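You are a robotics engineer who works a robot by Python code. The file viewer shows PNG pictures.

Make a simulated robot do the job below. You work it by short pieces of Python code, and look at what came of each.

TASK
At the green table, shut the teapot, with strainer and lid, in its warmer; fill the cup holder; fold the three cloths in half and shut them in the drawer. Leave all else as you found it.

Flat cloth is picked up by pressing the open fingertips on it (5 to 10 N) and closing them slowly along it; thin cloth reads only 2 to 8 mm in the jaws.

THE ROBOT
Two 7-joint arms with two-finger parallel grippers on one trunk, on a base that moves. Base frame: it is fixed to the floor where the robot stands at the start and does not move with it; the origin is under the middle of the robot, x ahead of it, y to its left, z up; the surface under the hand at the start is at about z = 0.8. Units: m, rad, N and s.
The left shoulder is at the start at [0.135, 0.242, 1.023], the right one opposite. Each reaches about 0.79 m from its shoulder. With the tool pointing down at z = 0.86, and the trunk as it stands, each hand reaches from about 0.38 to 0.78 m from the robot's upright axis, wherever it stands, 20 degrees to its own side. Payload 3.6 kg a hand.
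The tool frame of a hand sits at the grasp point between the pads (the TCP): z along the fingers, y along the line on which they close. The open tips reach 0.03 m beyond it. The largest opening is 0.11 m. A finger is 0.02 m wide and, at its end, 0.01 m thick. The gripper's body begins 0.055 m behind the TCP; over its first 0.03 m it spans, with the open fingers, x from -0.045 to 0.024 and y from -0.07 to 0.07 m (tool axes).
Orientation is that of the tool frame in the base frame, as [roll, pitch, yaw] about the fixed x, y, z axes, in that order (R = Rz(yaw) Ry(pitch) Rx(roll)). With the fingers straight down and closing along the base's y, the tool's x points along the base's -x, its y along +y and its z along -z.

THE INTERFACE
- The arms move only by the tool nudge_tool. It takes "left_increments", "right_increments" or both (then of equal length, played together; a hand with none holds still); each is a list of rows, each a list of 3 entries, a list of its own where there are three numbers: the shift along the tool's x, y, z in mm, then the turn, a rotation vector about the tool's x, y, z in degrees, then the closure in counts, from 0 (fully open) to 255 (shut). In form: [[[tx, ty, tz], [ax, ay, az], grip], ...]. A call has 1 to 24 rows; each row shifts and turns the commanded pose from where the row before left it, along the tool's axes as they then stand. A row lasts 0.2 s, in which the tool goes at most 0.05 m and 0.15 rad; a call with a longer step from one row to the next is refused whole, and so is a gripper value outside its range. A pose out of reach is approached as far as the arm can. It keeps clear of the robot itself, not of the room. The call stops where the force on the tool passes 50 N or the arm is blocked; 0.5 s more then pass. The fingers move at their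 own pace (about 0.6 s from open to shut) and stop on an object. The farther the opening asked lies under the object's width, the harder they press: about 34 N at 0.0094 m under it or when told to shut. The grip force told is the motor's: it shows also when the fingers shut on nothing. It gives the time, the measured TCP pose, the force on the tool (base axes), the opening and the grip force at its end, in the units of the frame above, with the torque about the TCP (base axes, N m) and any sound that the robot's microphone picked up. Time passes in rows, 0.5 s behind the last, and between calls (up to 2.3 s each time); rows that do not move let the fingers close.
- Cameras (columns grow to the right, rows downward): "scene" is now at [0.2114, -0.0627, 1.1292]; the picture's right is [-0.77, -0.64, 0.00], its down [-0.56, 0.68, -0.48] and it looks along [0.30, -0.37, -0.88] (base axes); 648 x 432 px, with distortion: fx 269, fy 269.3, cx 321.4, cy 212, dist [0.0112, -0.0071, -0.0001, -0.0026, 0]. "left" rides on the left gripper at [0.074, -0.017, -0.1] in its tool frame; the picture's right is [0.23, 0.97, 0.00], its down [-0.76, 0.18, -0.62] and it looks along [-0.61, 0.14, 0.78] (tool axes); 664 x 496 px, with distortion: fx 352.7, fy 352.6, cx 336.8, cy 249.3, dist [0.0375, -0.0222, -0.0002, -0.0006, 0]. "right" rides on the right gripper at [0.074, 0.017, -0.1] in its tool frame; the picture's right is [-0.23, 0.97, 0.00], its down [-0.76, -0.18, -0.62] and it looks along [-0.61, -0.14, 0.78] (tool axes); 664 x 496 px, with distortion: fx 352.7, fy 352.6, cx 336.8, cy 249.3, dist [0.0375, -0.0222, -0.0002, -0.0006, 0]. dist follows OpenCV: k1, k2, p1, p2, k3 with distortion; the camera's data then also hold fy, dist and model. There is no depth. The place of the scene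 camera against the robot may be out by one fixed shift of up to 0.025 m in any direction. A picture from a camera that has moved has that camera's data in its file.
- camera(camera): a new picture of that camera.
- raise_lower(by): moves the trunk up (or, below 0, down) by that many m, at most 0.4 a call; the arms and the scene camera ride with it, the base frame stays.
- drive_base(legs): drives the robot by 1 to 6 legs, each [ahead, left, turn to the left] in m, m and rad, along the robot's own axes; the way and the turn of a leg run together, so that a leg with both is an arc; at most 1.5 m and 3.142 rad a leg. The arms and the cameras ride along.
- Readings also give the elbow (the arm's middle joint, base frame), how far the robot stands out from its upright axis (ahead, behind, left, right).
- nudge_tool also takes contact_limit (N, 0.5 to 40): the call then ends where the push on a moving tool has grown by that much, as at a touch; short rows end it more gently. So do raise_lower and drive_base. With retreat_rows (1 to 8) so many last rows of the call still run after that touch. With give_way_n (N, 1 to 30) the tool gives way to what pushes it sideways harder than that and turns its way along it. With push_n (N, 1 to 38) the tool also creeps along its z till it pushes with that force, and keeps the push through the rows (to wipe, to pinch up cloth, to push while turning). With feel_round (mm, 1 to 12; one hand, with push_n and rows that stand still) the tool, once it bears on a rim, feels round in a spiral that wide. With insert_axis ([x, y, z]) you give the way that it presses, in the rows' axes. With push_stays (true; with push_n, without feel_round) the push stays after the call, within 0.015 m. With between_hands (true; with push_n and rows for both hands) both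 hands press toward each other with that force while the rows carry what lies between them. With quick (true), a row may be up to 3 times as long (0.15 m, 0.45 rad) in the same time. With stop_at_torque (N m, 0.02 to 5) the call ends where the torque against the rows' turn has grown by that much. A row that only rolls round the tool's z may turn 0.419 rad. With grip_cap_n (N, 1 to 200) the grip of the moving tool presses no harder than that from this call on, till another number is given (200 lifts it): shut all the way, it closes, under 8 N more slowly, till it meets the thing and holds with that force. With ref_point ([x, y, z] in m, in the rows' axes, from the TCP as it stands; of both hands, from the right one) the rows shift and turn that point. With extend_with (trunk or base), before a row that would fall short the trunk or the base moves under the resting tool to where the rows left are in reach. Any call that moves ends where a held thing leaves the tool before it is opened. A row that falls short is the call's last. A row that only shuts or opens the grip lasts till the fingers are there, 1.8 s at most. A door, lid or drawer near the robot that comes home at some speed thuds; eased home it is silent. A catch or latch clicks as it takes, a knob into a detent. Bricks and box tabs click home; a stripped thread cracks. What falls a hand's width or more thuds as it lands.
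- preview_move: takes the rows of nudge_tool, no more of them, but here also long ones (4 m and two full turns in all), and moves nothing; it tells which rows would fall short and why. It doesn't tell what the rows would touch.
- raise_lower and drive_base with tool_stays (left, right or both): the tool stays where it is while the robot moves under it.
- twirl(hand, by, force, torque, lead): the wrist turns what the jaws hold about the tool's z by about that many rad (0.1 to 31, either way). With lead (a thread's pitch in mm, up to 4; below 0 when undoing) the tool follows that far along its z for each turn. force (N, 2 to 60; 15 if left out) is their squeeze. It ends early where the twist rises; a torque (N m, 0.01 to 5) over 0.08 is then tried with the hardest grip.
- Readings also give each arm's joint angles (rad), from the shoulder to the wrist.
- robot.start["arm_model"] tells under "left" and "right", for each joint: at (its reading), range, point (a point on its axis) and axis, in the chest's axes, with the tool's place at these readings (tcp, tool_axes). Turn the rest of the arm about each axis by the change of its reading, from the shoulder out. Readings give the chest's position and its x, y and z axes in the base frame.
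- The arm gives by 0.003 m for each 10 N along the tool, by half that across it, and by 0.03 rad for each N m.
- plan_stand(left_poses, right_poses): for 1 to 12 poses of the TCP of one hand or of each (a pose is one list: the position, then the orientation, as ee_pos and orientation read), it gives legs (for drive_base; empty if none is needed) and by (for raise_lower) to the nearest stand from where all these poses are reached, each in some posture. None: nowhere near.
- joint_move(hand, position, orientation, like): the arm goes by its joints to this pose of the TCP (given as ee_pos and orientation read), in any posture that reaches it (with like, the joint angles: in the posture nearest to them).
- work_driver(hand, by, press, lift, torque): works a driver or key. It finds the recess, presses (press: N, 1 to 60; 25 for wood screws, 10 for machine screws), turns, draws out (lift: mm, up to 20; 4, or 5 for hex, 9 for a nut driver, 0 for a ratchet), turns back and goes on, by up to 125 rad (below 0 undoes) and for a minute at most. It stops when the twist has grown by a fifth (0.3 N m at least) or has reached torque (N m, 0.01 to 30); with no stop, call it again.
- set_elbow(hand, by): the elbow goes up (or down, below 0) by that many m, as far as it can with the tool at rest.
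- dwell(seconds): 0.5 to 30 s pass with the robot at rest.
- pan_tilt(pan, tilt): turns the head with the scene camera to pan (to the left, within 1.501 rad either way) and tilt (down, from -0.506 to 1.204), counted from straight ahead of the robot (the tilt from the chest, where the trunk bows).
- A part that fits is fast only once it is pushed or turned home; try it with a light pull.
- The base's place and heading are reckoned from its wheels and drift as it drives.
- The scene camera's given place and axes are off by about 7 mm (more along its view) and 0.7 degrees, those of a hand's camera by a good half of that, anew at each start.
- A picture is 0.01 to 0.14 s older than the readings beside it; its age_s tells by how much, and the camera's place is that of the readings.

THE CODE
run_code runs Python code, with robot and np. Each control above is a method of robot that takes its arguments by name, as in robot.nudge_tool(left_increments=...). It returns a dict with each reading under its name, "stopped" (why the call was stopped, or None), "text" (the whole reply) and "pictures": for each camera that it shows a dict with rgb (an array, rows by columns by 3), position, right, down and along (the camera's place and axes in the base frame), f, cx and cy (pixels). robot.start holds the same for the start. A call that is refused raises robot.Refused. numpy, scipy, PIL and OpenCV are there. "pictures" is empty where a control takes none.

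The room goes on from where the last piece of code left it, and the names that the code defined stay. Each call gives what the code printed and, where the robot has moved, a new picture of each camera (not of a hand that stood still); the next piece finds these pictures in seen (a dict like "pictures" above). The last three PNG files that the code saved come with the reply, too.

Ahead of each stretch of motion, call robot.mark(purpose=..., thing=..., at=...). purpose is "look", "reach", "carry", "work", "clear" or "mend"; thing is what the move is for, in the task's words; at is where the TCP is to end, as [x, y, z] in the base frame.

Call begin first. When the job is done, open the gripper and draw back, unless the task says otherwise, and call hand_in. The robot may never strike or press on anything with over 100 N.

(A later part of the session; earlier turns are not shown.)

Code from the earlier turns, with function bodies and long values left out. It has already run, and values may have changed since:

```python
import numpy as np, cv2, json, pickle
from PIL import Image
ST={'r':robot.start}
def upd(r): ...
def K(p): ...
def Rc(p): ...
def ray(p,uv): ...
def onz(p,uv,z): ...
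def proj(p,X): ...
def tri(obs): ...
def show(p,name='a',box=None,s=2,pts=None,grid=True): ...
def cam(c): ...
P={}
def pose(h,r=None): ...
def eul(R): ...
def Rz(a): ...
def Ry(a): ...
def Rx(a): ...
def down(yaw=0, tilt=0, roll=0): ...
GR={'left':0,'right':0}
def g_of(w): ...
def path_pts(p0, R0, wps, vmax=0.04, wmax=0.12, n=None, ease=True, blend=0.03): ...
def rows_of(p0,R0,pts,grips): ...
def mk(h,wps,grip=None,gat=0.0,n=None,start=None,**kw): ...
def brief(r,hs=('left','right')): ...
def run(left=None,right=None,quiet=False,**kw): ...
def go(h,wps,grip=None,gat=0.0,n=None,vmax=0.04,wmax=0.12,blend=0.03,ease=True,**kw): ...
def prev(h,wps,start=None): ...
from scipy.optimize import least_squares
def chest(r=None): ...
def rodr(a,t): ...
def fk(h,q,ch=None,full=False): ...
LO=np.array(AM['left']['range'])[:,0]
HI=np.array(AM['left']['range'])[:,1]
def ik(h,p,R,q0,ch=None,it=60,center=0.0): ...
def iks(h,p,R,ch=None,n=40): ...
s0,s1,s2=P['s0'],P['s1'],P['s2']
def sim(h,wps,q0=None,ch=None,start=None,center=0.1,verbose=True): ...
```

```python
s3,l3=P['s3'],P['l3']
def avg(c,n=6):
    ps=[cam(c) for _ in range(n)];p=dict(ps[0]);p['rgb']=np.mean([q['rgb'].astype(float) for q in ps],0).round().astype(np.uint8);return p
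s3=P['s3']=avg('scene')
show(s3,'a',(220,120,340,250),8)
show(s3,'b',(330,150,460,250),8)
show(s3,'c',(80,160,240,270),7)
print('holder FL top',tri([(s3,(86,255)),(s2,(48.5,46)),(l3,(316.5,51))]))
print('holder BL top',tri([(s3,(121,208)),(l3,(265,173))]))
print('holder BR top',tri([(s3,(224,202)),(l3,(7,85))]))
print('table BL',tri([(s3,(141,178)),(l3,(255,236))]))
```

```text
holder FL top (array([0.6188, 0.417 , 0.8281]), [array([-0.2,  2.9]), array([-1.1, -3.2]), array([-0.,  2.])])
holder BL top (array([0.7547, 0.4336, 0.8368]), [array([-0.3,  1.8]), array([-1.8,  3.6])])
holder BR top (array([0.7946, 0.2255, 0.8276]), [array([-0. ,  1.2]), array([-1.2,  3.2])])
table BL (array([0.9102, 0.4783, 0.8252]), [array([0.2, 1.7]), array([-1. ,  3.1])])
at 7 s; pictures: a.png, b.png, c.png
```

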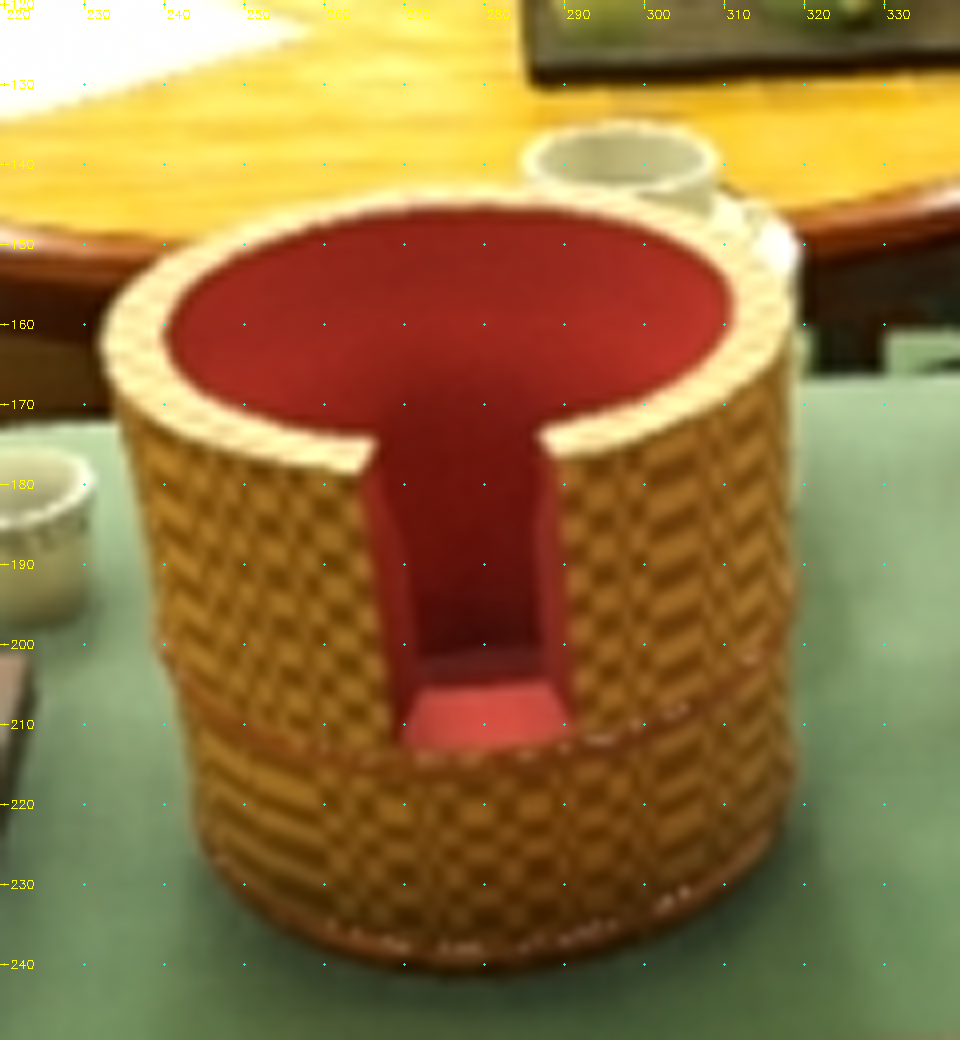

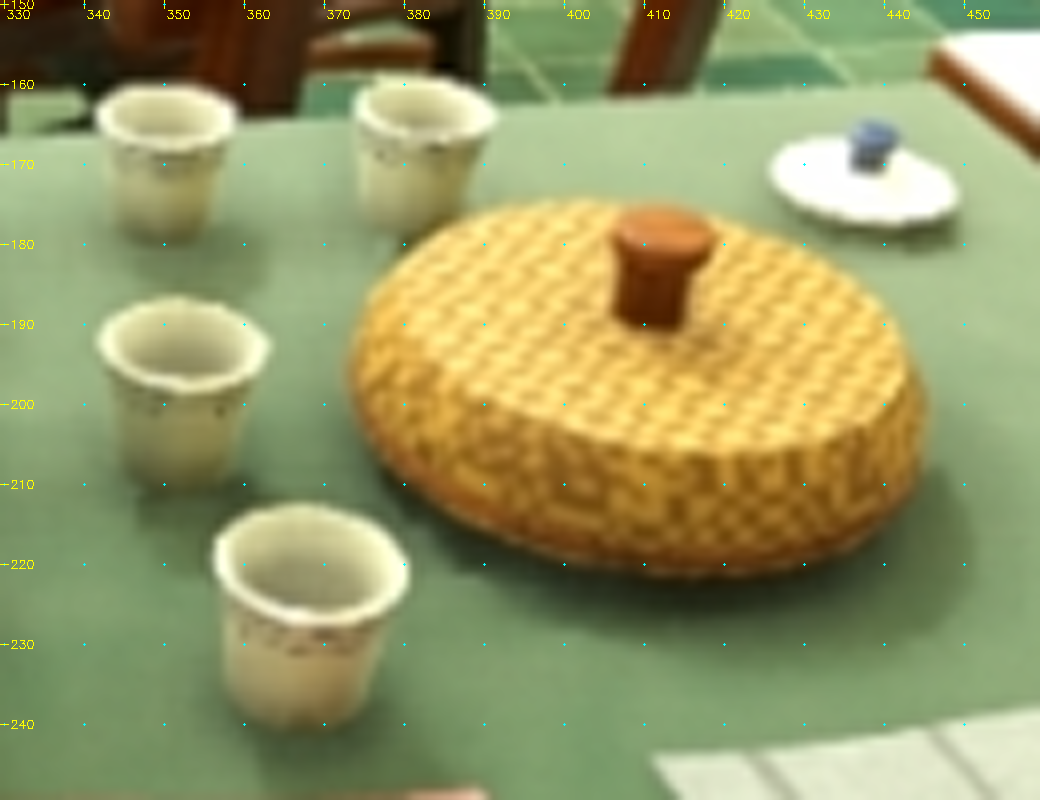

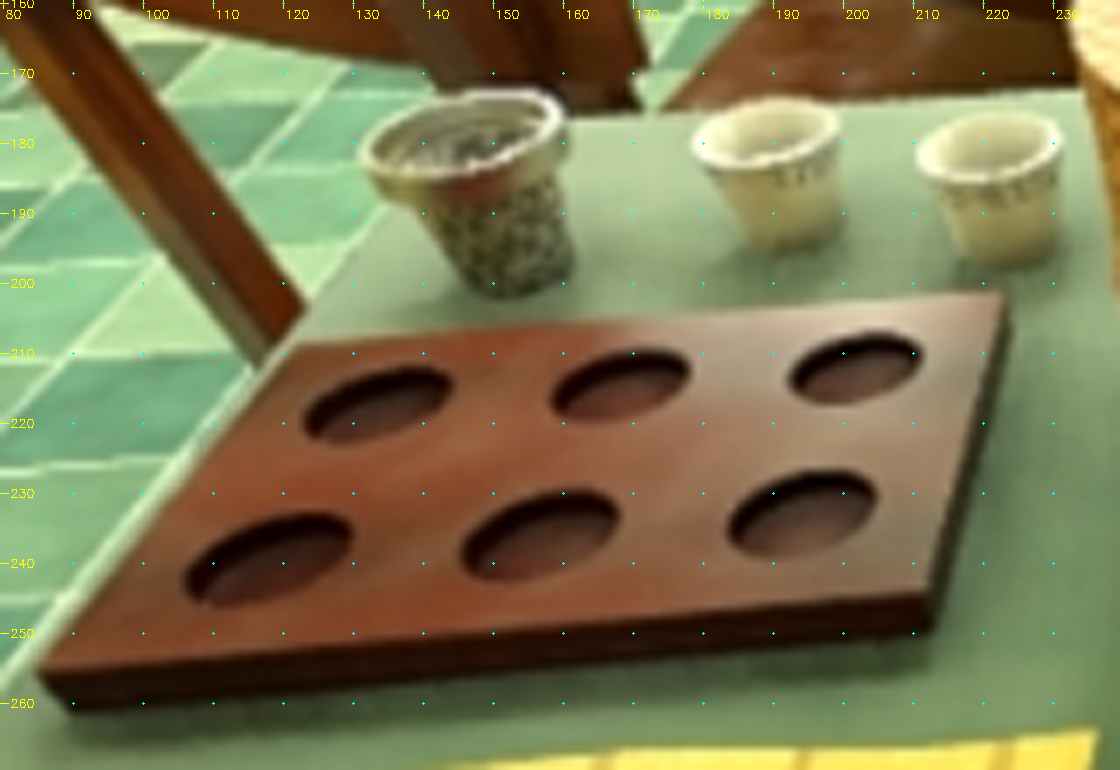

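```python
def tips(p,R,w=0.11):
    return np.array([p+R@np.array([x,s*(w/2+y),0.03]) for s in(-1,1) for x in(-.01,.01) for y in(0,.01)])
r0=robot.start
TL0=tips(*pose('left',r0));TR0=tips(*pose('right',r0));TL3=tips(*pose('left'))
def crop(p,c,hw=25,s=8,pts=None):
    x0,y0=int(c[0]-hw),int(c[1]-hw);H,W=p['rgb'].shape[:2]
    x0=int(np.clip(x0,0,W-2*hw));y0=int(np.clip(y0,0,H-2*hw))
    show(p,'_t',(x0,y0,x0+2*hw,y0+2*hw),s,pts);im=np.array(Image.open('_t.png'));import os;os.remove('_t.png');return im
def sheet(ims,name,cols=3):
    ims=list(ims)
    while len(ims)%cols: ims.append(np.zeros_like(ims[0]))
    Image.fromarray(np.vstack([np.hstack(ims[i:i+cols]) for i in range(0,len(ims),cols)])).save(name+'.png')
ims=[]
for p,T in[(s0,TL0[:4]),(s0,TR0[4:]),(s0,TR0[:4]),(s1,TL0[:4]),(s1,TL0[4:]),(s1,TR0[4:]),(s2,TL0[:4]),(s2,TL0[4:]),(s2,TR0[4:]),(s3,TL3[:4]),(s3,TR0[4:])]:
    u=proj(p,T);print(u.round(1).tolist());ims.append(crop(p,u.mean(0),20,8,u))
sheet(ims,'a',4)
ims=[]
for p,T in[(l3,TL3[:4]),(l3,TL3[4:]),(P['r0'],TR0[:4]),(P['r0'],TR0[4:])]:
    u=proj(p,T);print(u.round(1).tolist());ims.append(crop(p,u.mean(0),35,7,u))
sheet(ims,'b',2)
```

```text
[[118.0, 182.7], [126.4, 176.8], [128.4, 192.8], [136.9, 186.7]]
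[[308.1, 62.9], [303.1, 66.5], [319.7, 69.1], [314.7, 72.8]]
[[357.0, 28.0], [360.9, 25.2], [368.1, 33.0], [372.0, 30.1]]
[[366.5, 370.3], [375.0, 370.3], [369.1, 387.8], [378.1, 387.8]]
[[272.8, 370.3], [264.3, 370.3], [269.7, 387.8], [260.7, 387.8]]
[[633.9, 395.0], [624.5, 395.2], [653.9, 416.1], [644.1, 416.4]]
[[367.7, 75.6], [376.5, 75.6], [368.7, 89.1], [377.7, 89.1]]
[[271.6, 75.2], [262.9, 75.2], [270.4, 88.7], [261.5, 88.6]]
[[630.8, 90.1], [621.4, 89.9], [638.9, 105.6], [629.3, 105.5]]
[[60.6, 194.2], [68.9, 193.0], [58.9, 205.7], [67.4, 204.3]]
[[613.3, 319.7], [604.3, 319.7], [629.6, 337.3], [620.2, 337.3]]
[[203.7, 192.8], [178.5, 187.9], [203.3, 147.9], [175.9, 142.0]]
[[447.9, 240.1], [467.9, 243.9], [467.5, 203.8], [489.0, 208.2]]
[[225.6, 238.9], [205.3, 242.8], [205.7, 202.0], [183.9, 206.5]]
[[472.6, 190.7], [497.9, 185.7], [473.2, 145.1], [500.9, 139.1]]
at 7 s; pictures: a.png, b.png
```

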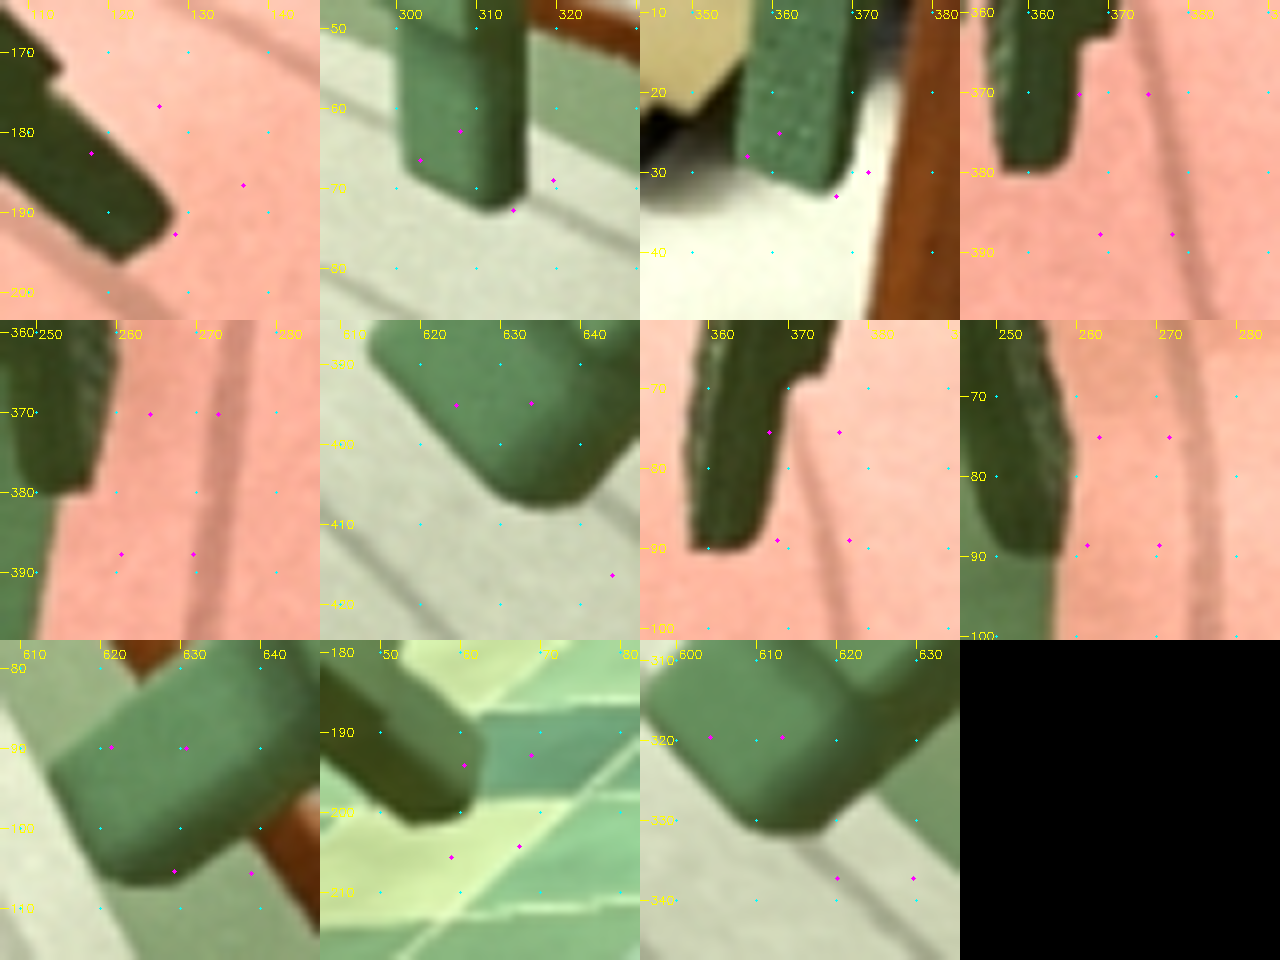

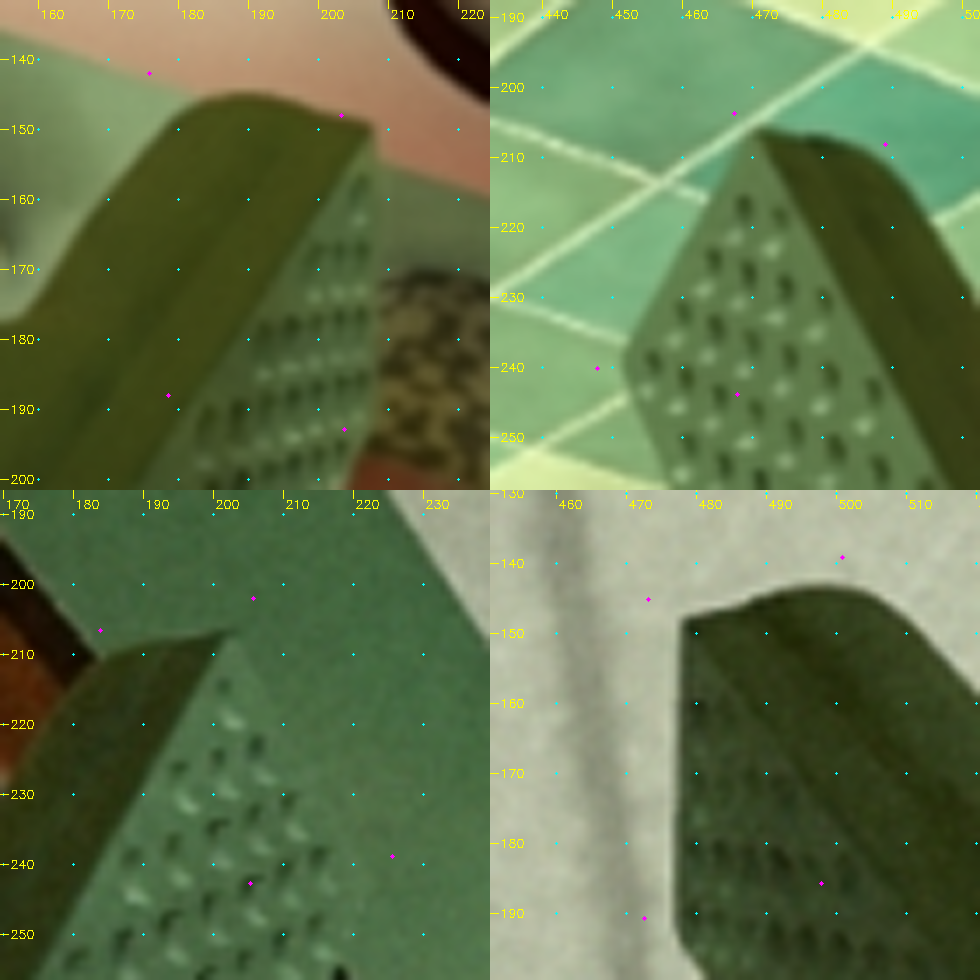

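```python
cand={
'gFL':[('s0',(162,105)),('s1',(414.5,302)),('s2',(429,36.5)),('s3',(411,244.5))],
'gFR':[('s0',(252.5,38)),('s1',(529,292)),('s2',(567,26)),('s3',(526,235))],
'pFR':[('s0',(142,123)),('s1',(392,307)),('s2',(402.5,41.5)),('s3',(390,248.5))],
'gNR':[('s0',(356,80)),('s2',(644,147)),('r0',(216,171))],
'gNL':[('s0',(278,169.5)),('s2',(475.5,165.5)),('r0',(597,29)),('s3',(488,382))],
'yFR':[('s1',(230.5,325)),('s2',(225,58.5)),('l0',(453,311)),('s3',(236,264))],
'pFL':[('s2',(256,53)),('l0',(404,311)),('s3',(262,259.5))],
'hFL':[('s3',(85.5,255.5)),('s2',(48.5,46)),('l3',(316.5,51)),('s1',(76,316))],
'hBL':[('s3',(121.5,208.5)),('l3',(265,173))],
'hBR':[('s3',(223,201.3)),('l3',(7,85))],
'tBL':[('s3',(141,178)),('l3',(255,236))],
'tNR':[('s0',(375,72)),('r0',(155,168))],
}
ims=[]
for n,l in cand.items():
    for k,uv in l:
        im=crop(P[k],uv,10,8,[uv]);cv2.putText(im,n+' '+k,(40,150),0,0.5,(0,0,255),2);ims.append(im)
sheet(ims,'a',8)
```

```text
at 7 s; pictures: a.png
```

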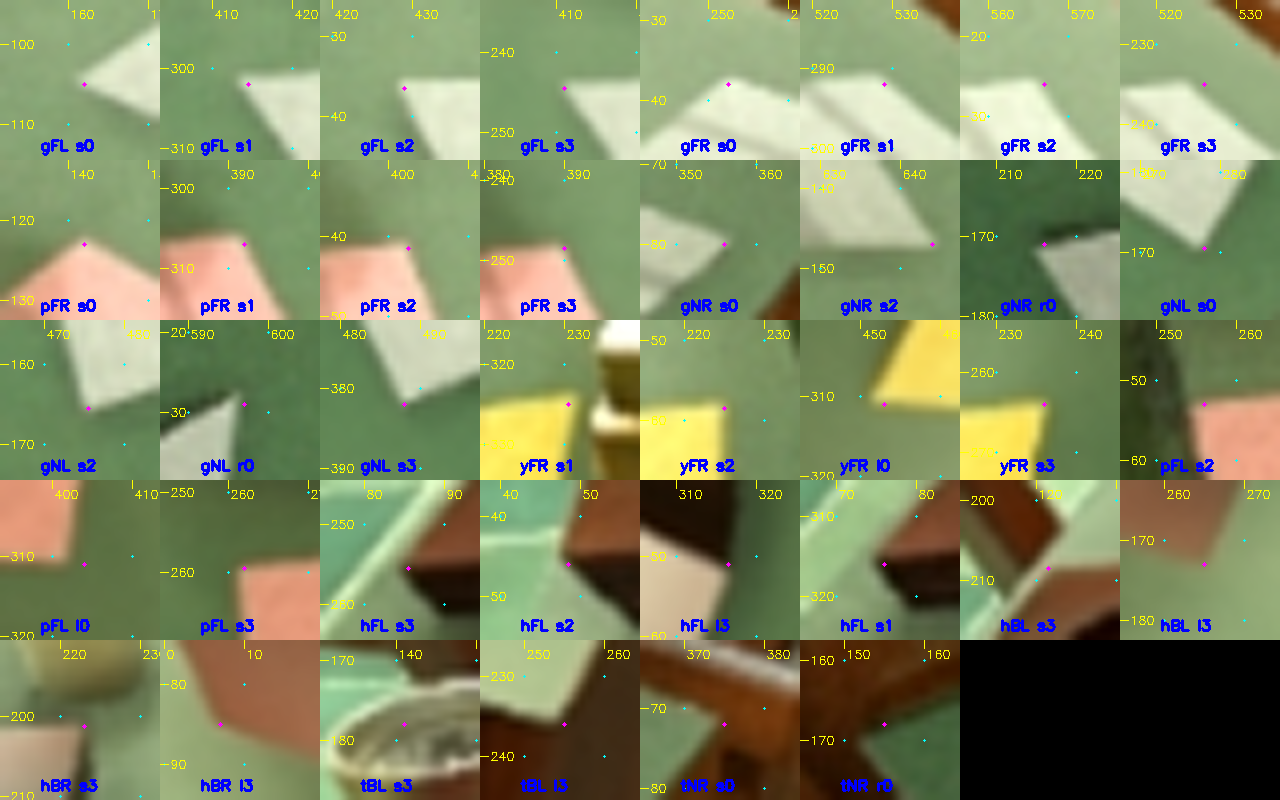

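```python
OBS={
'gFL':[('s0',(161.7,105)),('s1',(413.3,301.7)),('s2',(428.3,35.7)),('s3',(410.5,244))],
'gFR':[('s0',(252.2,37.5)),('s1',(528,290.7)),('s2',(565.5,25.2)),('s3',(524.7,234.5))],
'pFR':[('s0',(142,122.3)),('s1',(391.7,305.7)),('s2',(402.2,40.7)),('s3',(389.7,247.8))],
'gNR':[('s0',(356.7,79.7)),('s2',(644.7,147.2)),('r0',(215,171.3))],
'gNL':[('s0',(278,169.3)),('s2',(475,166)),('r0',(596.3,28.5)),('s3',(488,382.3))],
'yFR':[('s1',(231.5,323.7)),('s2',(225,57.7)),('l0',(451.3,310.5)),('s3',(236.3,263.5))],
'pFL':[('s2',(254,52.7)),('l0',(402,310.7)),('s3',(261,258.8))],
'hFL':[('s3',(85,255)),('s2',(47.7,45.3)),('l3',(316.8,51)),('s1',(75.3,315.5))],
'hBL':[('s3',(120.7,208.5)),('l3',(265.3,173.3))],
'hBR':[('s3',(223,201.3)),('l3',(7,85))],
'tNR':[('s0',(373.5,71)),('r0',(152,169.5))],
}
ZG={'gFL':'cloth','gFR':'cloth','pFR':'cloth','gNR':'cloth','gNL':'cloth','yFR':'cloth','pFL':'cloth','tNR':'table','hFL':'holder','hBL':'holder','hBR':'holder'}
HP={'l0':pose('left',r0),'r0':pose('right',r0),'l3':pose('left')}   # hand poses
STN={}  # picture/hand pose -> station id (0 default)
# finger observations: picture, handpose, (sx,sy), uv, width, sigma
FO=[('l3','l3',(1,-1),(207.7,149.3),.11,.5),('l3','l3',(-1,-1),(208.3,189.5),.11,1),('l3','l3',(1,1),(470.3,205.7),.11,.5),('l3','l3',(-1,1),(451,239),.11,.7),
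('r0','r0',(1,-1),(202.3,206.5),.11,.5),('r0','r0',(1,1),(477.8,148),.11,.5),('r0','r0',(-1,1),(477,191),.11,1),
('s1','l0',(1,-1),(356.5,380),.11,.7),('s1','l0',(1,1),(257,380),.11,.7),('s2','l0',(1,-1),(357.7,89),.11,.7),('s2','l0',(1,1),(258.2,90),.11,.7),
('s0','l0',(1,-1),(120.5,196.3),.11,.7),('s0','r0',(-1,-1),(355.5,27.7),.11,.7),('s0','r0',(1,-1),(367,32.7),.11,.7),('s0','r0',(1,1),(316.3,71),.11,1.2),
('s3','l3',(1,-1),(54,201.7),.11,1.2),('s1','r0',(1,1),(639,407.5),.11,2),('s2','r0',(1,1),(629.5,106),.11,2),('s3','r0',(1,1),(617.5,331),.11,2)]
CAL={'s':np.zeros(6),'l':np.zeros(6),'r':np.zeros(6),'shift':np.zeros(3),'fing':np.zeros(2),'z':np.array([0.8,0.82])}
ZPRIOR=[]
def rv(v): return cv2.Rodrigues(np.array(v,float))[0]
def fix(p,kind,C=None,key=None):
    C=C or CAL
    q=dict(p);R=Rc(p);U,_,Vt=np.linalg.svd(R);R=U@Vt
    pos=np.array(p['position'])+R@C[kind][:3];R=R@rv(C[kind][3:])
    if kind=='s': pos=pos+C['shift']
    if key and 'h_'+key in C: pos=pos+C['h_'+key]
    s=STN.get(key,0)
    if s and 'st_%s'%s in C:
        d=C['st_%s'%s];Q=rv([0,0,d[2]]);pos=Q@pos+np.r_[d[:2],0];R=Q@R
    q['position']=pos;q['right'],q['down'],q['along']=R.T
    return q
def F(k,C=None): return fix(P[k],k[0],C,k)
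def ba(verbose=True):
    global CAL,PT
    sig={'s':np.array([.004,.004,.007,.008,.008,.008]),'l':np.array([.0025,.0025,.004,.005,.005,.005]),'r':np.array([.0025,.0025,.004,.005,.005,.005]),'shift':np.ones(3)*.012,'fing':np.array([.0015,.001]),'z':np.array([.05,.05])}
    for k in HP: sig['h_'+k]=np.ones(3)*.002
    for s in set(STN.values()):
        if s: sig['st_%s'%s]=np.array([.006,.006,.008])
    mu={k:np.zeros(len(v)) for k,v in sig.items()};mu['z']=np.array([.8,.82])
    names=list(OBS);x0=[]
    for k in sig: x0+=list(CAL.get(k,mu[k]))
    for n in names: x0+=list(tri([(F(k),uv) for k,uv in OBS[n]])[0])
    def unpack(x):
        C={};i=0
        for k in sig: C[k]=x[i:i+len(sig[k])];i+=len(sig[k])
        return C,dict(zip(names,x[i:].reshape(-1,3)))
    def res(x,lab=False):
        C,X=unpack(x);out=[];L=[];cams={}
        def cm(k):
            if k not in cams: cams[k]=F(k,C)
            return cams[k]
        for k in sig: out+=list((C[k]-mu[k])/sig[k])
        for z,s in ZPRIOR: out.append((C['z'][0]-z)/s)
        for n in names:
            for k,uv in OBS[n]:
                e=proj(cm(k),X[n])-uv;out+=list(e/0.5);L.append((n,k,e))
            g=ZG.get(n)
            if g: out.append((X[n][2]-{'cloth':C['z'][0]+.002,'table':C['z'][0],'holder':C['z'][1]}[g])/(.001 if g!='holder' else .0003))
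        for k,hk,(sx,sy),uv,w,s in FO:
            p,R=HP[hk];Y=p+C['h_'+hk]+R@np.array([sx*(.009+C['fing'][0]),sy*w/2,.03+C['fing'][1]])
            st=STN.get(hk,0)
            if st: d=C['st_%s'%st];Y=rv([0,0,d[2]])@Y+np.r_[d[:2],0]
            e=proj(cm(k),Y)-uv;out+=list(e/s);L.append(('fing',k,e))
        return L if lab else np.array(out)
    s=least_squares(res,np.array(x0),x_scale=0.003,loss='soft_l1',f_scale=2)
    CAL,PT=unpack(s.x)
    if verbose:
        cov=np.linalg.inv(s.jac.T@s.jac);SD,_=unpack(np.sqrt(np.diag(cov)))
        for k in CAL: print(k,CAL[k],'sd',SD[k])
        for n in PT: print(n,PT[n])
        print('cost',s.cost,[(a,b,e.round(1)) for a,b,e in res(s.x,True) if np.abs(e).max()>1.0])
ba()
```

```text
s [ 0.0033 -0.     -0.0118 -0.0008  0.0006 -0.0032] sd [0.001  0.0008 0.0007 0.0018 0.0013 0.0008]
l [-0.0024 -0.0015 -0.001  -0.0135  0.0052 -0.0037] sd [0.0006 0.0008 0.0008 0.0037 0.0035 0.0022]
r [-0.0001 -0.0008  0.0042  0.0043  0.0014 -0.0026] sd [0.0007 0.0009 0.0008 0.0045 0.0043 0.0022]
shift [ 0.0071 -0.0079 -0.0108] sd [0.0016 0.0017 0.0021]
fing [ 0.0002 -0.0005] sd [0.0001 0.001 ]
z [0.8014 0.8194] sd [0.0022 0.0026]
h_l0 [-0.0009  0.002   0.0018] sd [0.0014 0.0015 0.0016]
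h_r0 [0.0003 0.0003 0.001 ] sd [0.0014 0.0017 0.0015]
h_l3 [ 0.0004 -0.0021 -0.0029] sd [0.0016 0.002  0.0018]
gFL [ 0.6738 -0.1915  0.8033]
gFR [ 0.7041 -0.4368  0.8033]
pFR [ 0.6625 -0.1464  0.8033]
gNR [ 0.453  -0.4657  0.8038]
gNL [ 0.4223 -0.22    0.8031]
yFR [0.6201 0.1447 0.8032]
pFL [0.631  0.1002 0.8035]
hFL [0.6249 0.4156 0.8193]
hBL [0.7733 0.4379 0.8195]
hBR [0.8047 0.2211 0.8193]
tNR [ 0.4427 -0.5094  0.8018]
cost 37.50700913465326 [('gFR', 's3', array([-1.1,  0.5])), ('hBL', 's3', array([ 1.1, -0.1])), ('fing', 's2', array([-0.1, -1.3])), ('fing', 's0', array([ 0.8, -1.4])), ('fing', 's1', array([1.8, 0.3]))]
at 7 s; pictures: none, as the robot has not moved
```

```python
ZT=0.801
def circ(c,r,n=72,z=None):
    t=np.linspace(0,2*np.pi,n,endpoint=False);return np.c_[c[0]+r*np.cos(t),c[1]+r*np.sin(t),np.full(n,c[2] if z is None else z)]
def cres(p,uvs,c,r):
    U=proj(p,circ(c,r,360));out=[]
    for uv in uvs:
        d=np.linalg.norm(U-uv,axis=1);i=d.argmin();t=U[(i+1)%360]-U[i-1];t/=np.linalg.norm(t);e=np.array(uv)-U[i];out.append(t[0]*e[1]-t[1]*e[0])
    return out
def fitrev(circles,c0,zr0,zfix={},rfix={}):
    # coaxial circles: list of list of (cam,uvs); zr0 list of (z,r)
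    def res(x):
        o=[]
        for i,ob in enumerate(circles):
            z,r=x[2+2*i],x[3+2*i]
            for p,uvs in ob: o+=cres(p,uvs,(x[0],x[1],z),r)
            if i in zfix: o.append((z-(zfix[i] if not isinstance(zfix[i],str) else x[2+2*int(zfix[i])]))/2e-4)
            if i in rfix: o.append((r-rfix[i])/2e-4)
        return o
    s=least_squares(res,np.r_[c0[:2],np.ravel(zr0)],x_scale=.002)
    return s.x[:2],s.x[2:].reshape(-1,2),np.sqrt(np.mean(s.fun**2))
S3=F('s3');L3=F('l3')
print('warmer',fitrev([[(S3,[(232.3,162),(319,157),(280,142.5),(264.5,178.7),(289.3,176.7),(245,149.5),(240,173),(310,170)])],[(S3,[(278,241.7),(255,236),(305,234.5),(246,227.5),(316,223)])],[(S3,[(240,161),(311.3,157),(280,145),(266.5,174.3),(287,173),(250,171),(255,149),(300,147.5)])]],(.77,.08),[(.96,.08),(.8,.08),(.96,.07)],{1:ZT,2:'0'}))
cupo={'A':([(356.3,219),(380.5,221.5),(367,212.5),(369,227.7)],[(367,240.7),(360,238),(374,238)]),
'B':([(342,192.5),(363.3,193),(352,186.7),(353,198.7)],[(352,211),(346,208.7),(358,208.7)]),
'C':([(341.7,164),(359.3,164),(350,160),(351,168.5)],[(350,179.7),(345,178),(355,178)]),
'D':([(373.8,163),(391.5,164),(381,159),(383,167.3)],[(380,179),(376,177.3)]),
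'E':([(210.7,182),(231.3,179.5),(222,175.3),(220,186)],[(224,197.7),(219,196),(229,195.5)]),
'F':([(178.5,180.5),(199.5,177.5),(190,173.5),(188,183.7)],[(193,195.5),(188,194.3),(198,193.5)])}
for k,(a,b) in cupo.items():
    c=onz(S3,np.mean(a,0),.85);print(k,fitrev([[(S3,a)],[(S3,b)]],c,[(.85,.025),(.8,.017)],{1:ZT},{1:.017}))
print('wlid',fitrev([[(S3,[(373,197),(445.3,202),(415,221.5),(390,215.5),(437,216.5)])]],(.78,-.2),[(.81,.08)],{0:ZT+.012}))
print('wknob',tri([(S3,(412.3,178.5)),(F('s0'),(105,24))]))
print('tlid',onz(S3,(437.5,172),.81),onz(S3,(425.7,171),.81),onz(S3,(449.3,174),.81))
print('pot rim',[onz(S3,(297,139.5),z) for z in(.9,.92,.94)])
for n,uv in dict(a=(118,239.5),b=(156.7,236),c=(194.2,233),d=(133.7,217.5),e=(168.3,214.5),f=(201.8,212.2)).items(): print(n,onz(S3,uv,.8194))
print('strainer',fitrev([[(S3,[(131,182),(160.3,176.5),(150,172),(140,185.5),(153,182.7)]),(L3,[(237,227),(220,235.5),(195,229),(215,210)])],[(S3,[(152,202.3),(146,200),(159,200)]),(L3,[(222,170),(232,174)])]],(.84,.42),[(.87,.03),(.8,.02)],{1:ZT}))
show(L3,'a',(0,90,270,250),5)
```

```text
warmer (array([0.7664, 0.0782]), array([[0.9465, 0.084 ],
       [0.801 , 0.0819],
       [0.9465, 0.0689]]), np.float64(0.26902076340991765))
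A (array([ 0.7043, -0.1062]), array([[0.8418, 0.0245],
       [0.801 , 0.017 ]]), np.float64(0.13875135065542032))
B (array([ 0.8102, -0.0844]), array([[0.8413, 0.0253],
       [0.801 , 0.017 ]]), np.float64(0.20906559562752142))
C (array([ 0.9392, -0.0904]), array([[0.8517, 0.0244],
       [0.801 , 0.017 ]]), np.float64(0.802244245665))
D (array([ 0.9391, -0.1755]), array([[0.8558, 0.0241],
       [0.801 , 0.017 ]]), np.float64(0.5145576679702228))
E (array([0.8423, 0.23  ]), array([[0.8535, 0.024 ],
       [0.801 , 0.017 ]]), np.float64(0.911645913569904))
F (array([0.8522, 0.3101]), array([[0.8532, 0.024 ],
       [0.801 , 0.017 ]]), np.float64(0.8422557839366343))
wlid (array([ 0.8247, -0.2238]), array([[0.813 , 0.0861]]), np.float64(0.5882662588104687))
wknob (array([ 0.8316, -0.2251,  0.8677]), [array([ 0.2, -0.2]), array([-0. ,  0.4])])
tlid [ 0.977  -0.3494  0.81  ] [ 0.9832 -0.3169  0.81  ] [ 0.9648 -0.3791  0.81  ]
pot rim [array([0.9922, 0.0564, 0.9   ]), array([0.9389, 0.0514, 0.92  ]), array([0.8856, 0.0464, 0.94  ])]
a [0.6683 0.3824 0.8194]
b [0.6789 0.3133 0.8194]
c [0.6884 0.2435 0.8194]
d [0.7395 0.3924 0.8194]
e [0.7508 0.3238 0.8194]
f [0.7599 0.2543 0.8194]
strainer (array([0.8439, 0.4064]), array([[0.8587, 0.031 ],
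       [0.801 , 0.0194]]), np.float64(0.4777362926999423))
at 7 s; pictures: a.png
```

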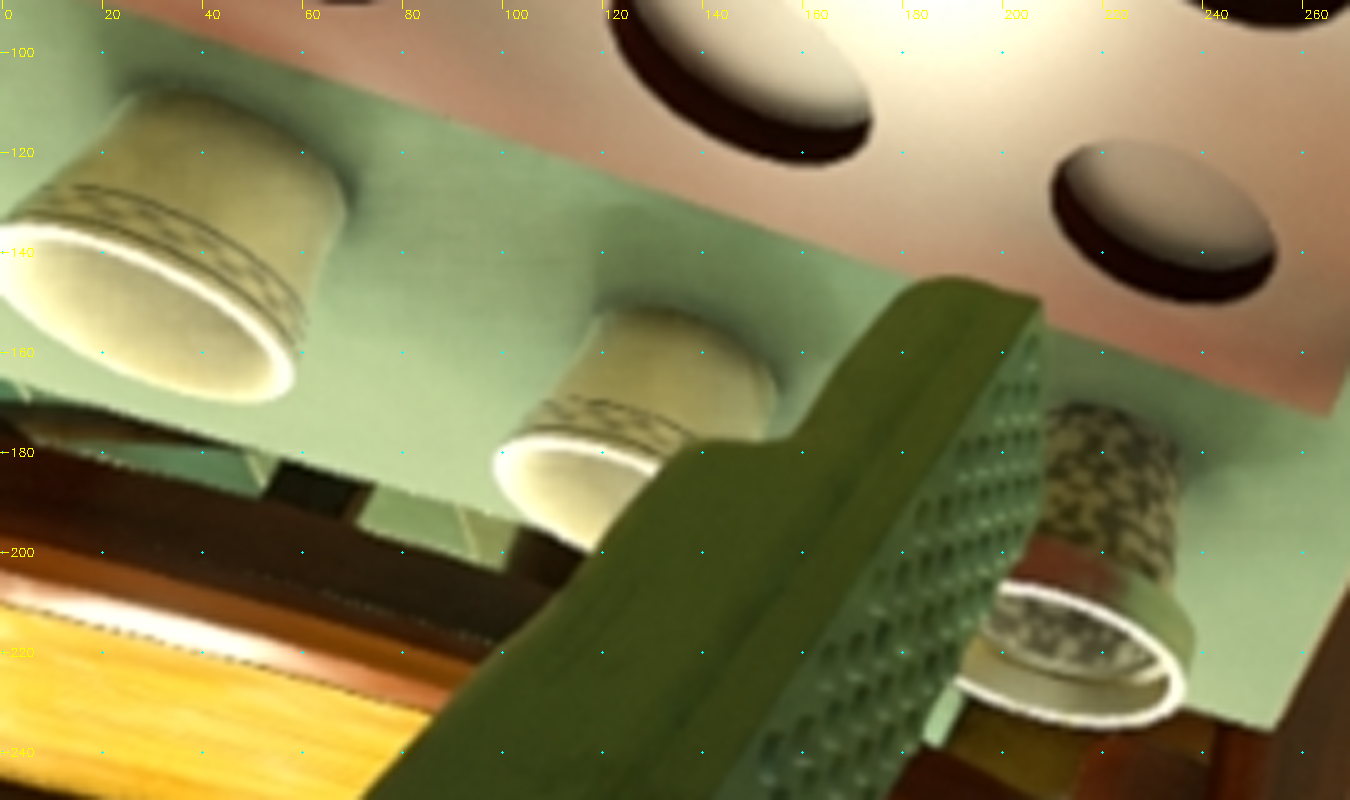

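```python
def probe(h,start,R,d,n=22,step=0.01):
    wps=[(np.array(start)+np.array([0.05,0,0.1]),R)]+[(np.array(start)+np.array(d)*step*i,R) for i in range(n)]
    p0,R0=pose(h);r=robot.preview_move(**{h+'_increments':rows_of(p0,R0,wps,[GR[h]]*len(wps))});return r['text']
print(probe('right',(0.36,0,0.74),down(90,-30)@np.eye(3),(-1,0,0),step=.012)[:700])
print(probe('right',(0.36,0,0.74),down(0,-60),(-1,0,0),step=.012)[:700])
print(probe('right',(0.36,0,0.74),down(0,0),(-1,0,0),step=.012)[:700])
print(probe('right',(0.08,-0.36,0.74),down(0,0,30),(0,1,0),step=.012)[:700])
```

```text
right hand would fall short: row 1, 2, 3, 4, 5, 6, 7, 8, 9, 10, 11, 12, 13, 14, 15, 16, 17, 18, 19, 20, 21, 22, 23 (row 1: joint 2 at its end (1 is at the shoulder); short by 0.163 m and 0.698 rad; no clear posture reaches the last pose from here; it does with the base -0.071 m ahead and -0.071 to the left and the trunk moved by 0.15; with extend_with the robot looks for a place from which the rows are in reach)
right hand would fall short: row 1, 2, 3, 4, 5, 6, 7, 8, 9, 10, 11, 12, 13, 14, 15, 16, 17, 18, 19, 20, 21, 22, 23 (row 1: joint 5 at its end (1 is at the shoulder); short by 0.215 m and 0.576 rad; the last pose is in reach with the trunk moved by 0.15 m; with extend_with the robot looks for a place from which the rows are in reach)
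right hand would fall short: row 1, 2, 3, 4, 5, 6, 7, 8, 9, 10, 11, 12, 13, 14, 15, 16, 17, 18, 19, 20, 21, 22, 23 (row 1: joint 2 at its end (1 is at the shoulder); short by 0.103 m and 0.0 rad; no clear posture reaches the last pose from here; it does with the base -0.071 m ahead and 0.071 to the left and the trunk moved by 0.3; with extend_with the robot looks for a place from which the rows are in reach)
right hand would fall short: row 1, 2, 3, 4, 5, 6, 7, 8, 9, 10, 11, 12, 13, 14, 15, 16, 17, 18, 19, 20, 21, 22, 23 (row 1: joint 4 at its end (1 is at the shoulder); short by 0.178 m and 0.297 rad; the last pose is in reach with the trunk moved by 0.15 m; with extend_with the robot looks for a place from which the rows are in reach)
at 7 s; pictures: scene
```

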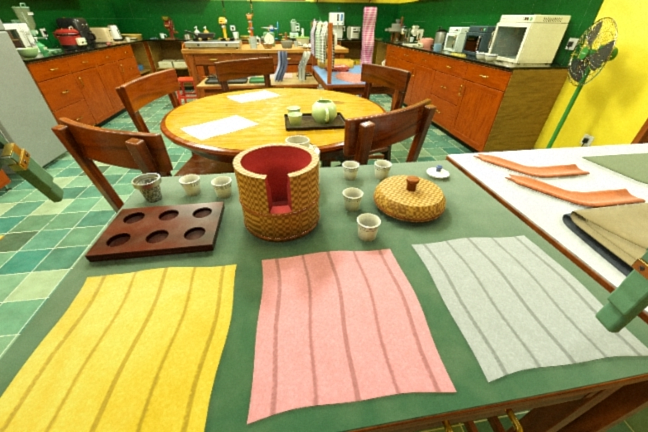

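```python
robot.mark(purpose='look',thing='drawer and room for the base',at=ST['r']['right_ee_pos'])
r=upd(robot.pan_tilt(pan=-0.4,tilt=1.2))
P['s4']=avg('scene');show(P['s4'],'a',(200,150,600,432),3);show(P['s2'],'b',(200,150,600,432),3)
```

```text
at 9 s; pictures: scene, a.png, b.png
```

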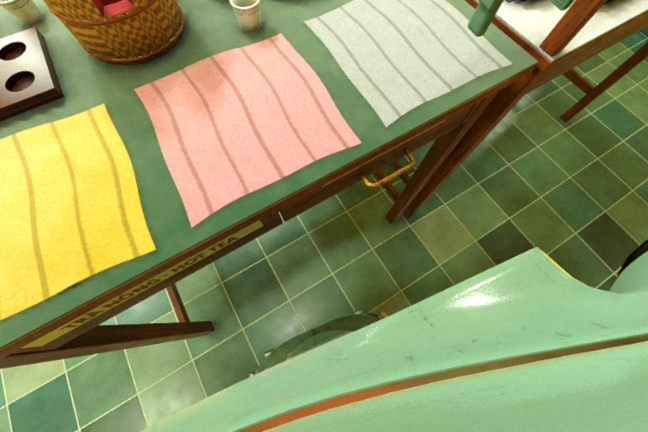

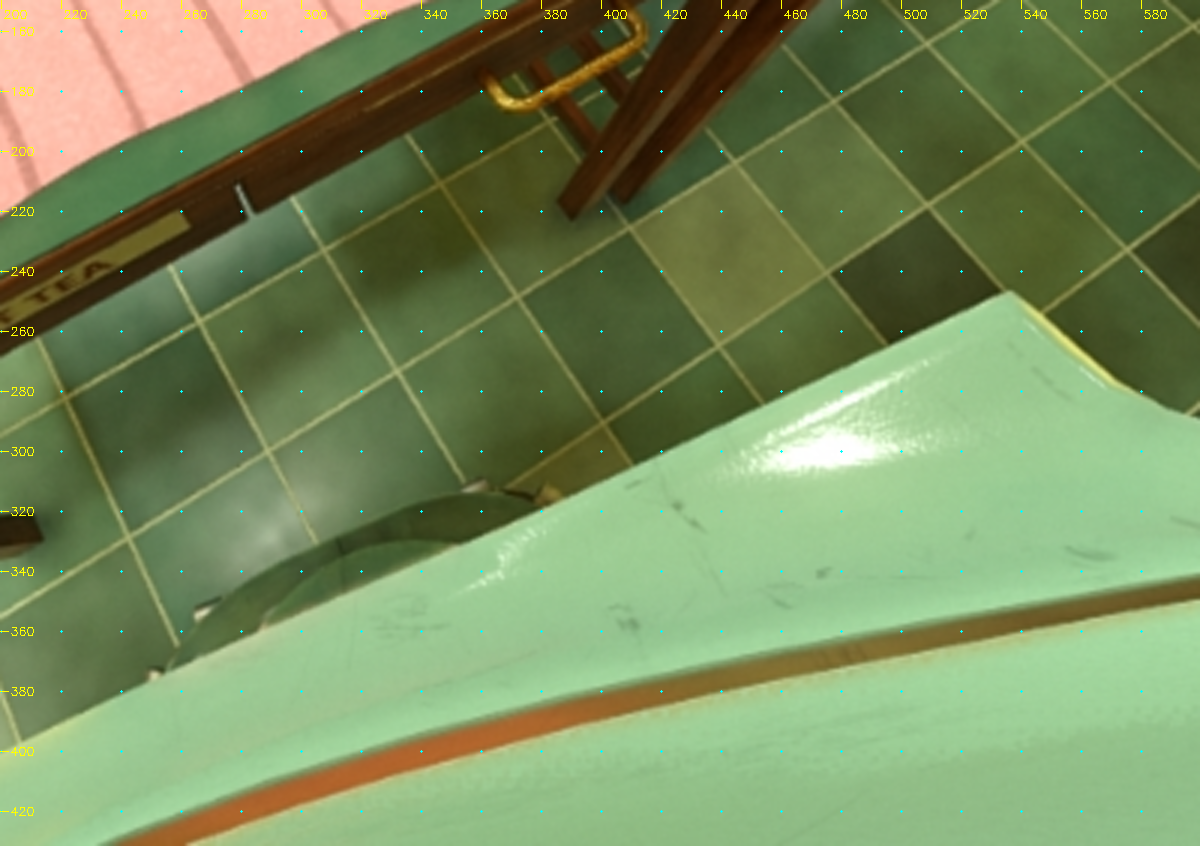

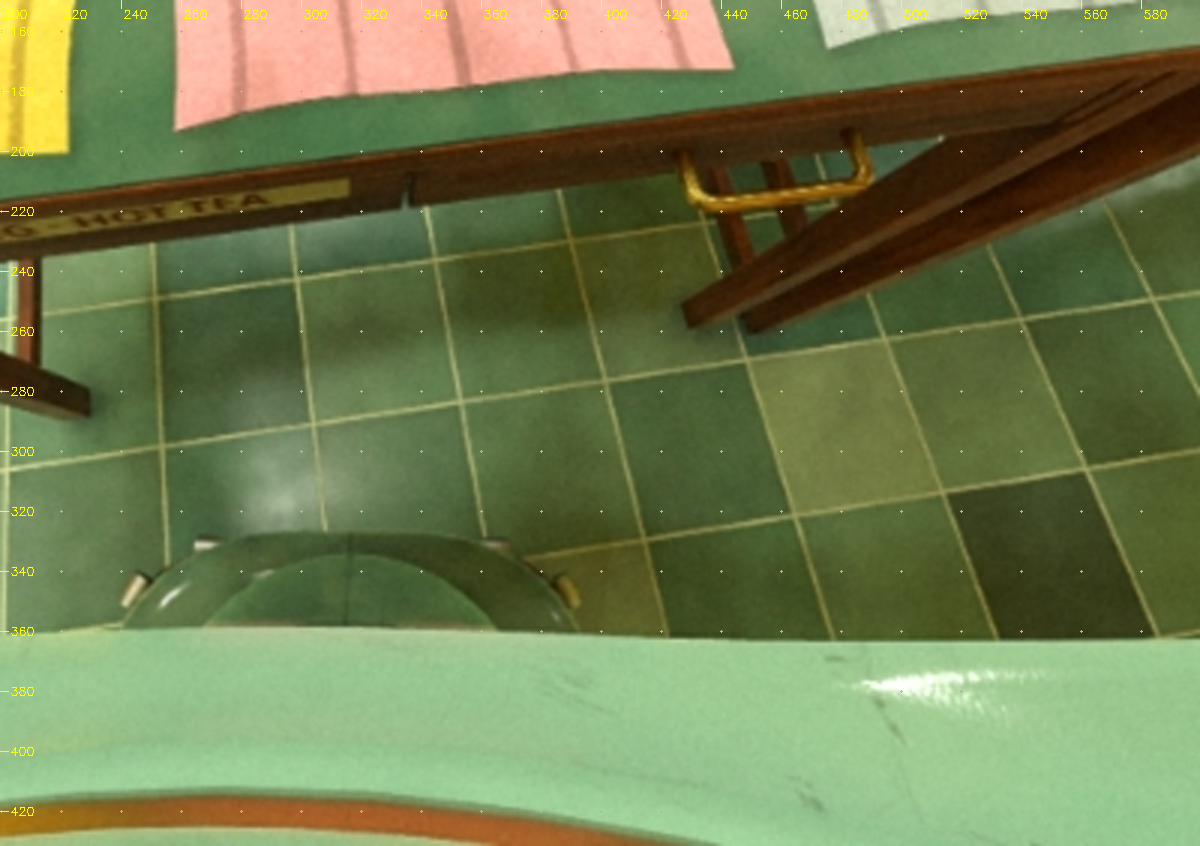

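```python
S0,S1,S2,S4=F('s0'),F('s1'),F('s2'),F('s4')
print('bump L',tri([(S2,(268.5,330.5)),(S4,(268.5,352.5))]))
print('bump R',tri([(S2,(364.5,330.5)),(S4,(358,311.3))]))
print('bump RR',tri([(S2,(388.5,345)),(S4,(382.5,313.5))]))
print('seam outer',tri([(S2,(316.5,327.5)),(S4,(312.5,328.5))]))
print('seam inner',tri([(S2,(316,334.5)),(S4,(315.5,335))]))
print('chest corner',tri([(S2,(643,363)),(S4,(536.5,247)),(S0,(405,243))]))
print('handle L base',tri([(S2,(426.5,200)),(S4,(361,173)),(S0,(279,217))]))
print('handle L corner',tri([(S2,(433,217.5)),(S4,(369,184.5)),(S0,(291,224))]))
print('handle R corner',tri([(S2,(488,210)),(S4,(413,163)),(S0,(320,187))]))
print('drawer gap top',tri([(S2,(336,207.5)),(S4,(279,211)),(S0,(213,291))]))
print('drawer gap bot',tri([(S2,(335.5,219)),(S4,(283,222)),(S0,(223,298))]))
for uv in [(200,218),(400,191),(600,165.5)]: print('edge',onz(S2,uv,ZT))
```

```text
bump L (array([0.1884, 0.1652, 0.1246]), [array([ 0. , -0.1]), array([0. , 0.1])])
bump R (array([ 0.1861, -0.1682,  0.0665]), [array([ 0. , -0.1]), array([0. , 0.1])])
bump RR (array([ 0.1547, -0.2157,  0.222 ]), [array([ 0.2, -0.6]), array([0. , 0.6])])
seam outer (array([0.2006, 0.002 , 0.2025]), [array([ 0.1, -0.2]), array([0. , 0.2])])
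seam inner (array([0.1738, 0.0053, 0.0748]), [array([ 0.1, -0.2]), array([0. , 0.2])])
chest corner (array([ 0.2134, -0.134 ,  1.0045]), [array([-0.5,  3.1]), array([0.5, 0. ]), array([-1.7, -1.8])])
handle L base (array([ 0.423 , -0.1988,  0.6815]), [array([0.1, 1. ]), array([-0.5,  0.1]), array([-0.4, -0.9])])
handle L corner (array([ 0.3823, -0.1921,  0.7114]), [array([-0.2, -0.8]), array([0.9, 0.7]), array([-0.4,  0.1])])
handle R corner (array([ 0.3928, -0.283 ,  0.7114]), [array([-0.7,  0.8]), array([ 0.6, -0.7]), array([-0.3, -0. ])])
drawer gap top (array([ 0.3954, -0.0348,  0.7156]), [array([-0.2,  0.4]), array([0.2, 0.2]), array([-0.5, -0.5])])
drawer gap bot (array([ 0.3863, -0.035 ,  0.687 ]), [array([-0.3,  0.1]), array([ 0.5, -0.2]), array([-0.3,  0.1])])
edge [0.3463 0.1407 0.801 ]
edge [ 0.3849 -0.1146  0.801 ]
edge [ 0.4245 -0.3936  0.801 ]
at 9 s; pictures: none, as the robot has not moved
```

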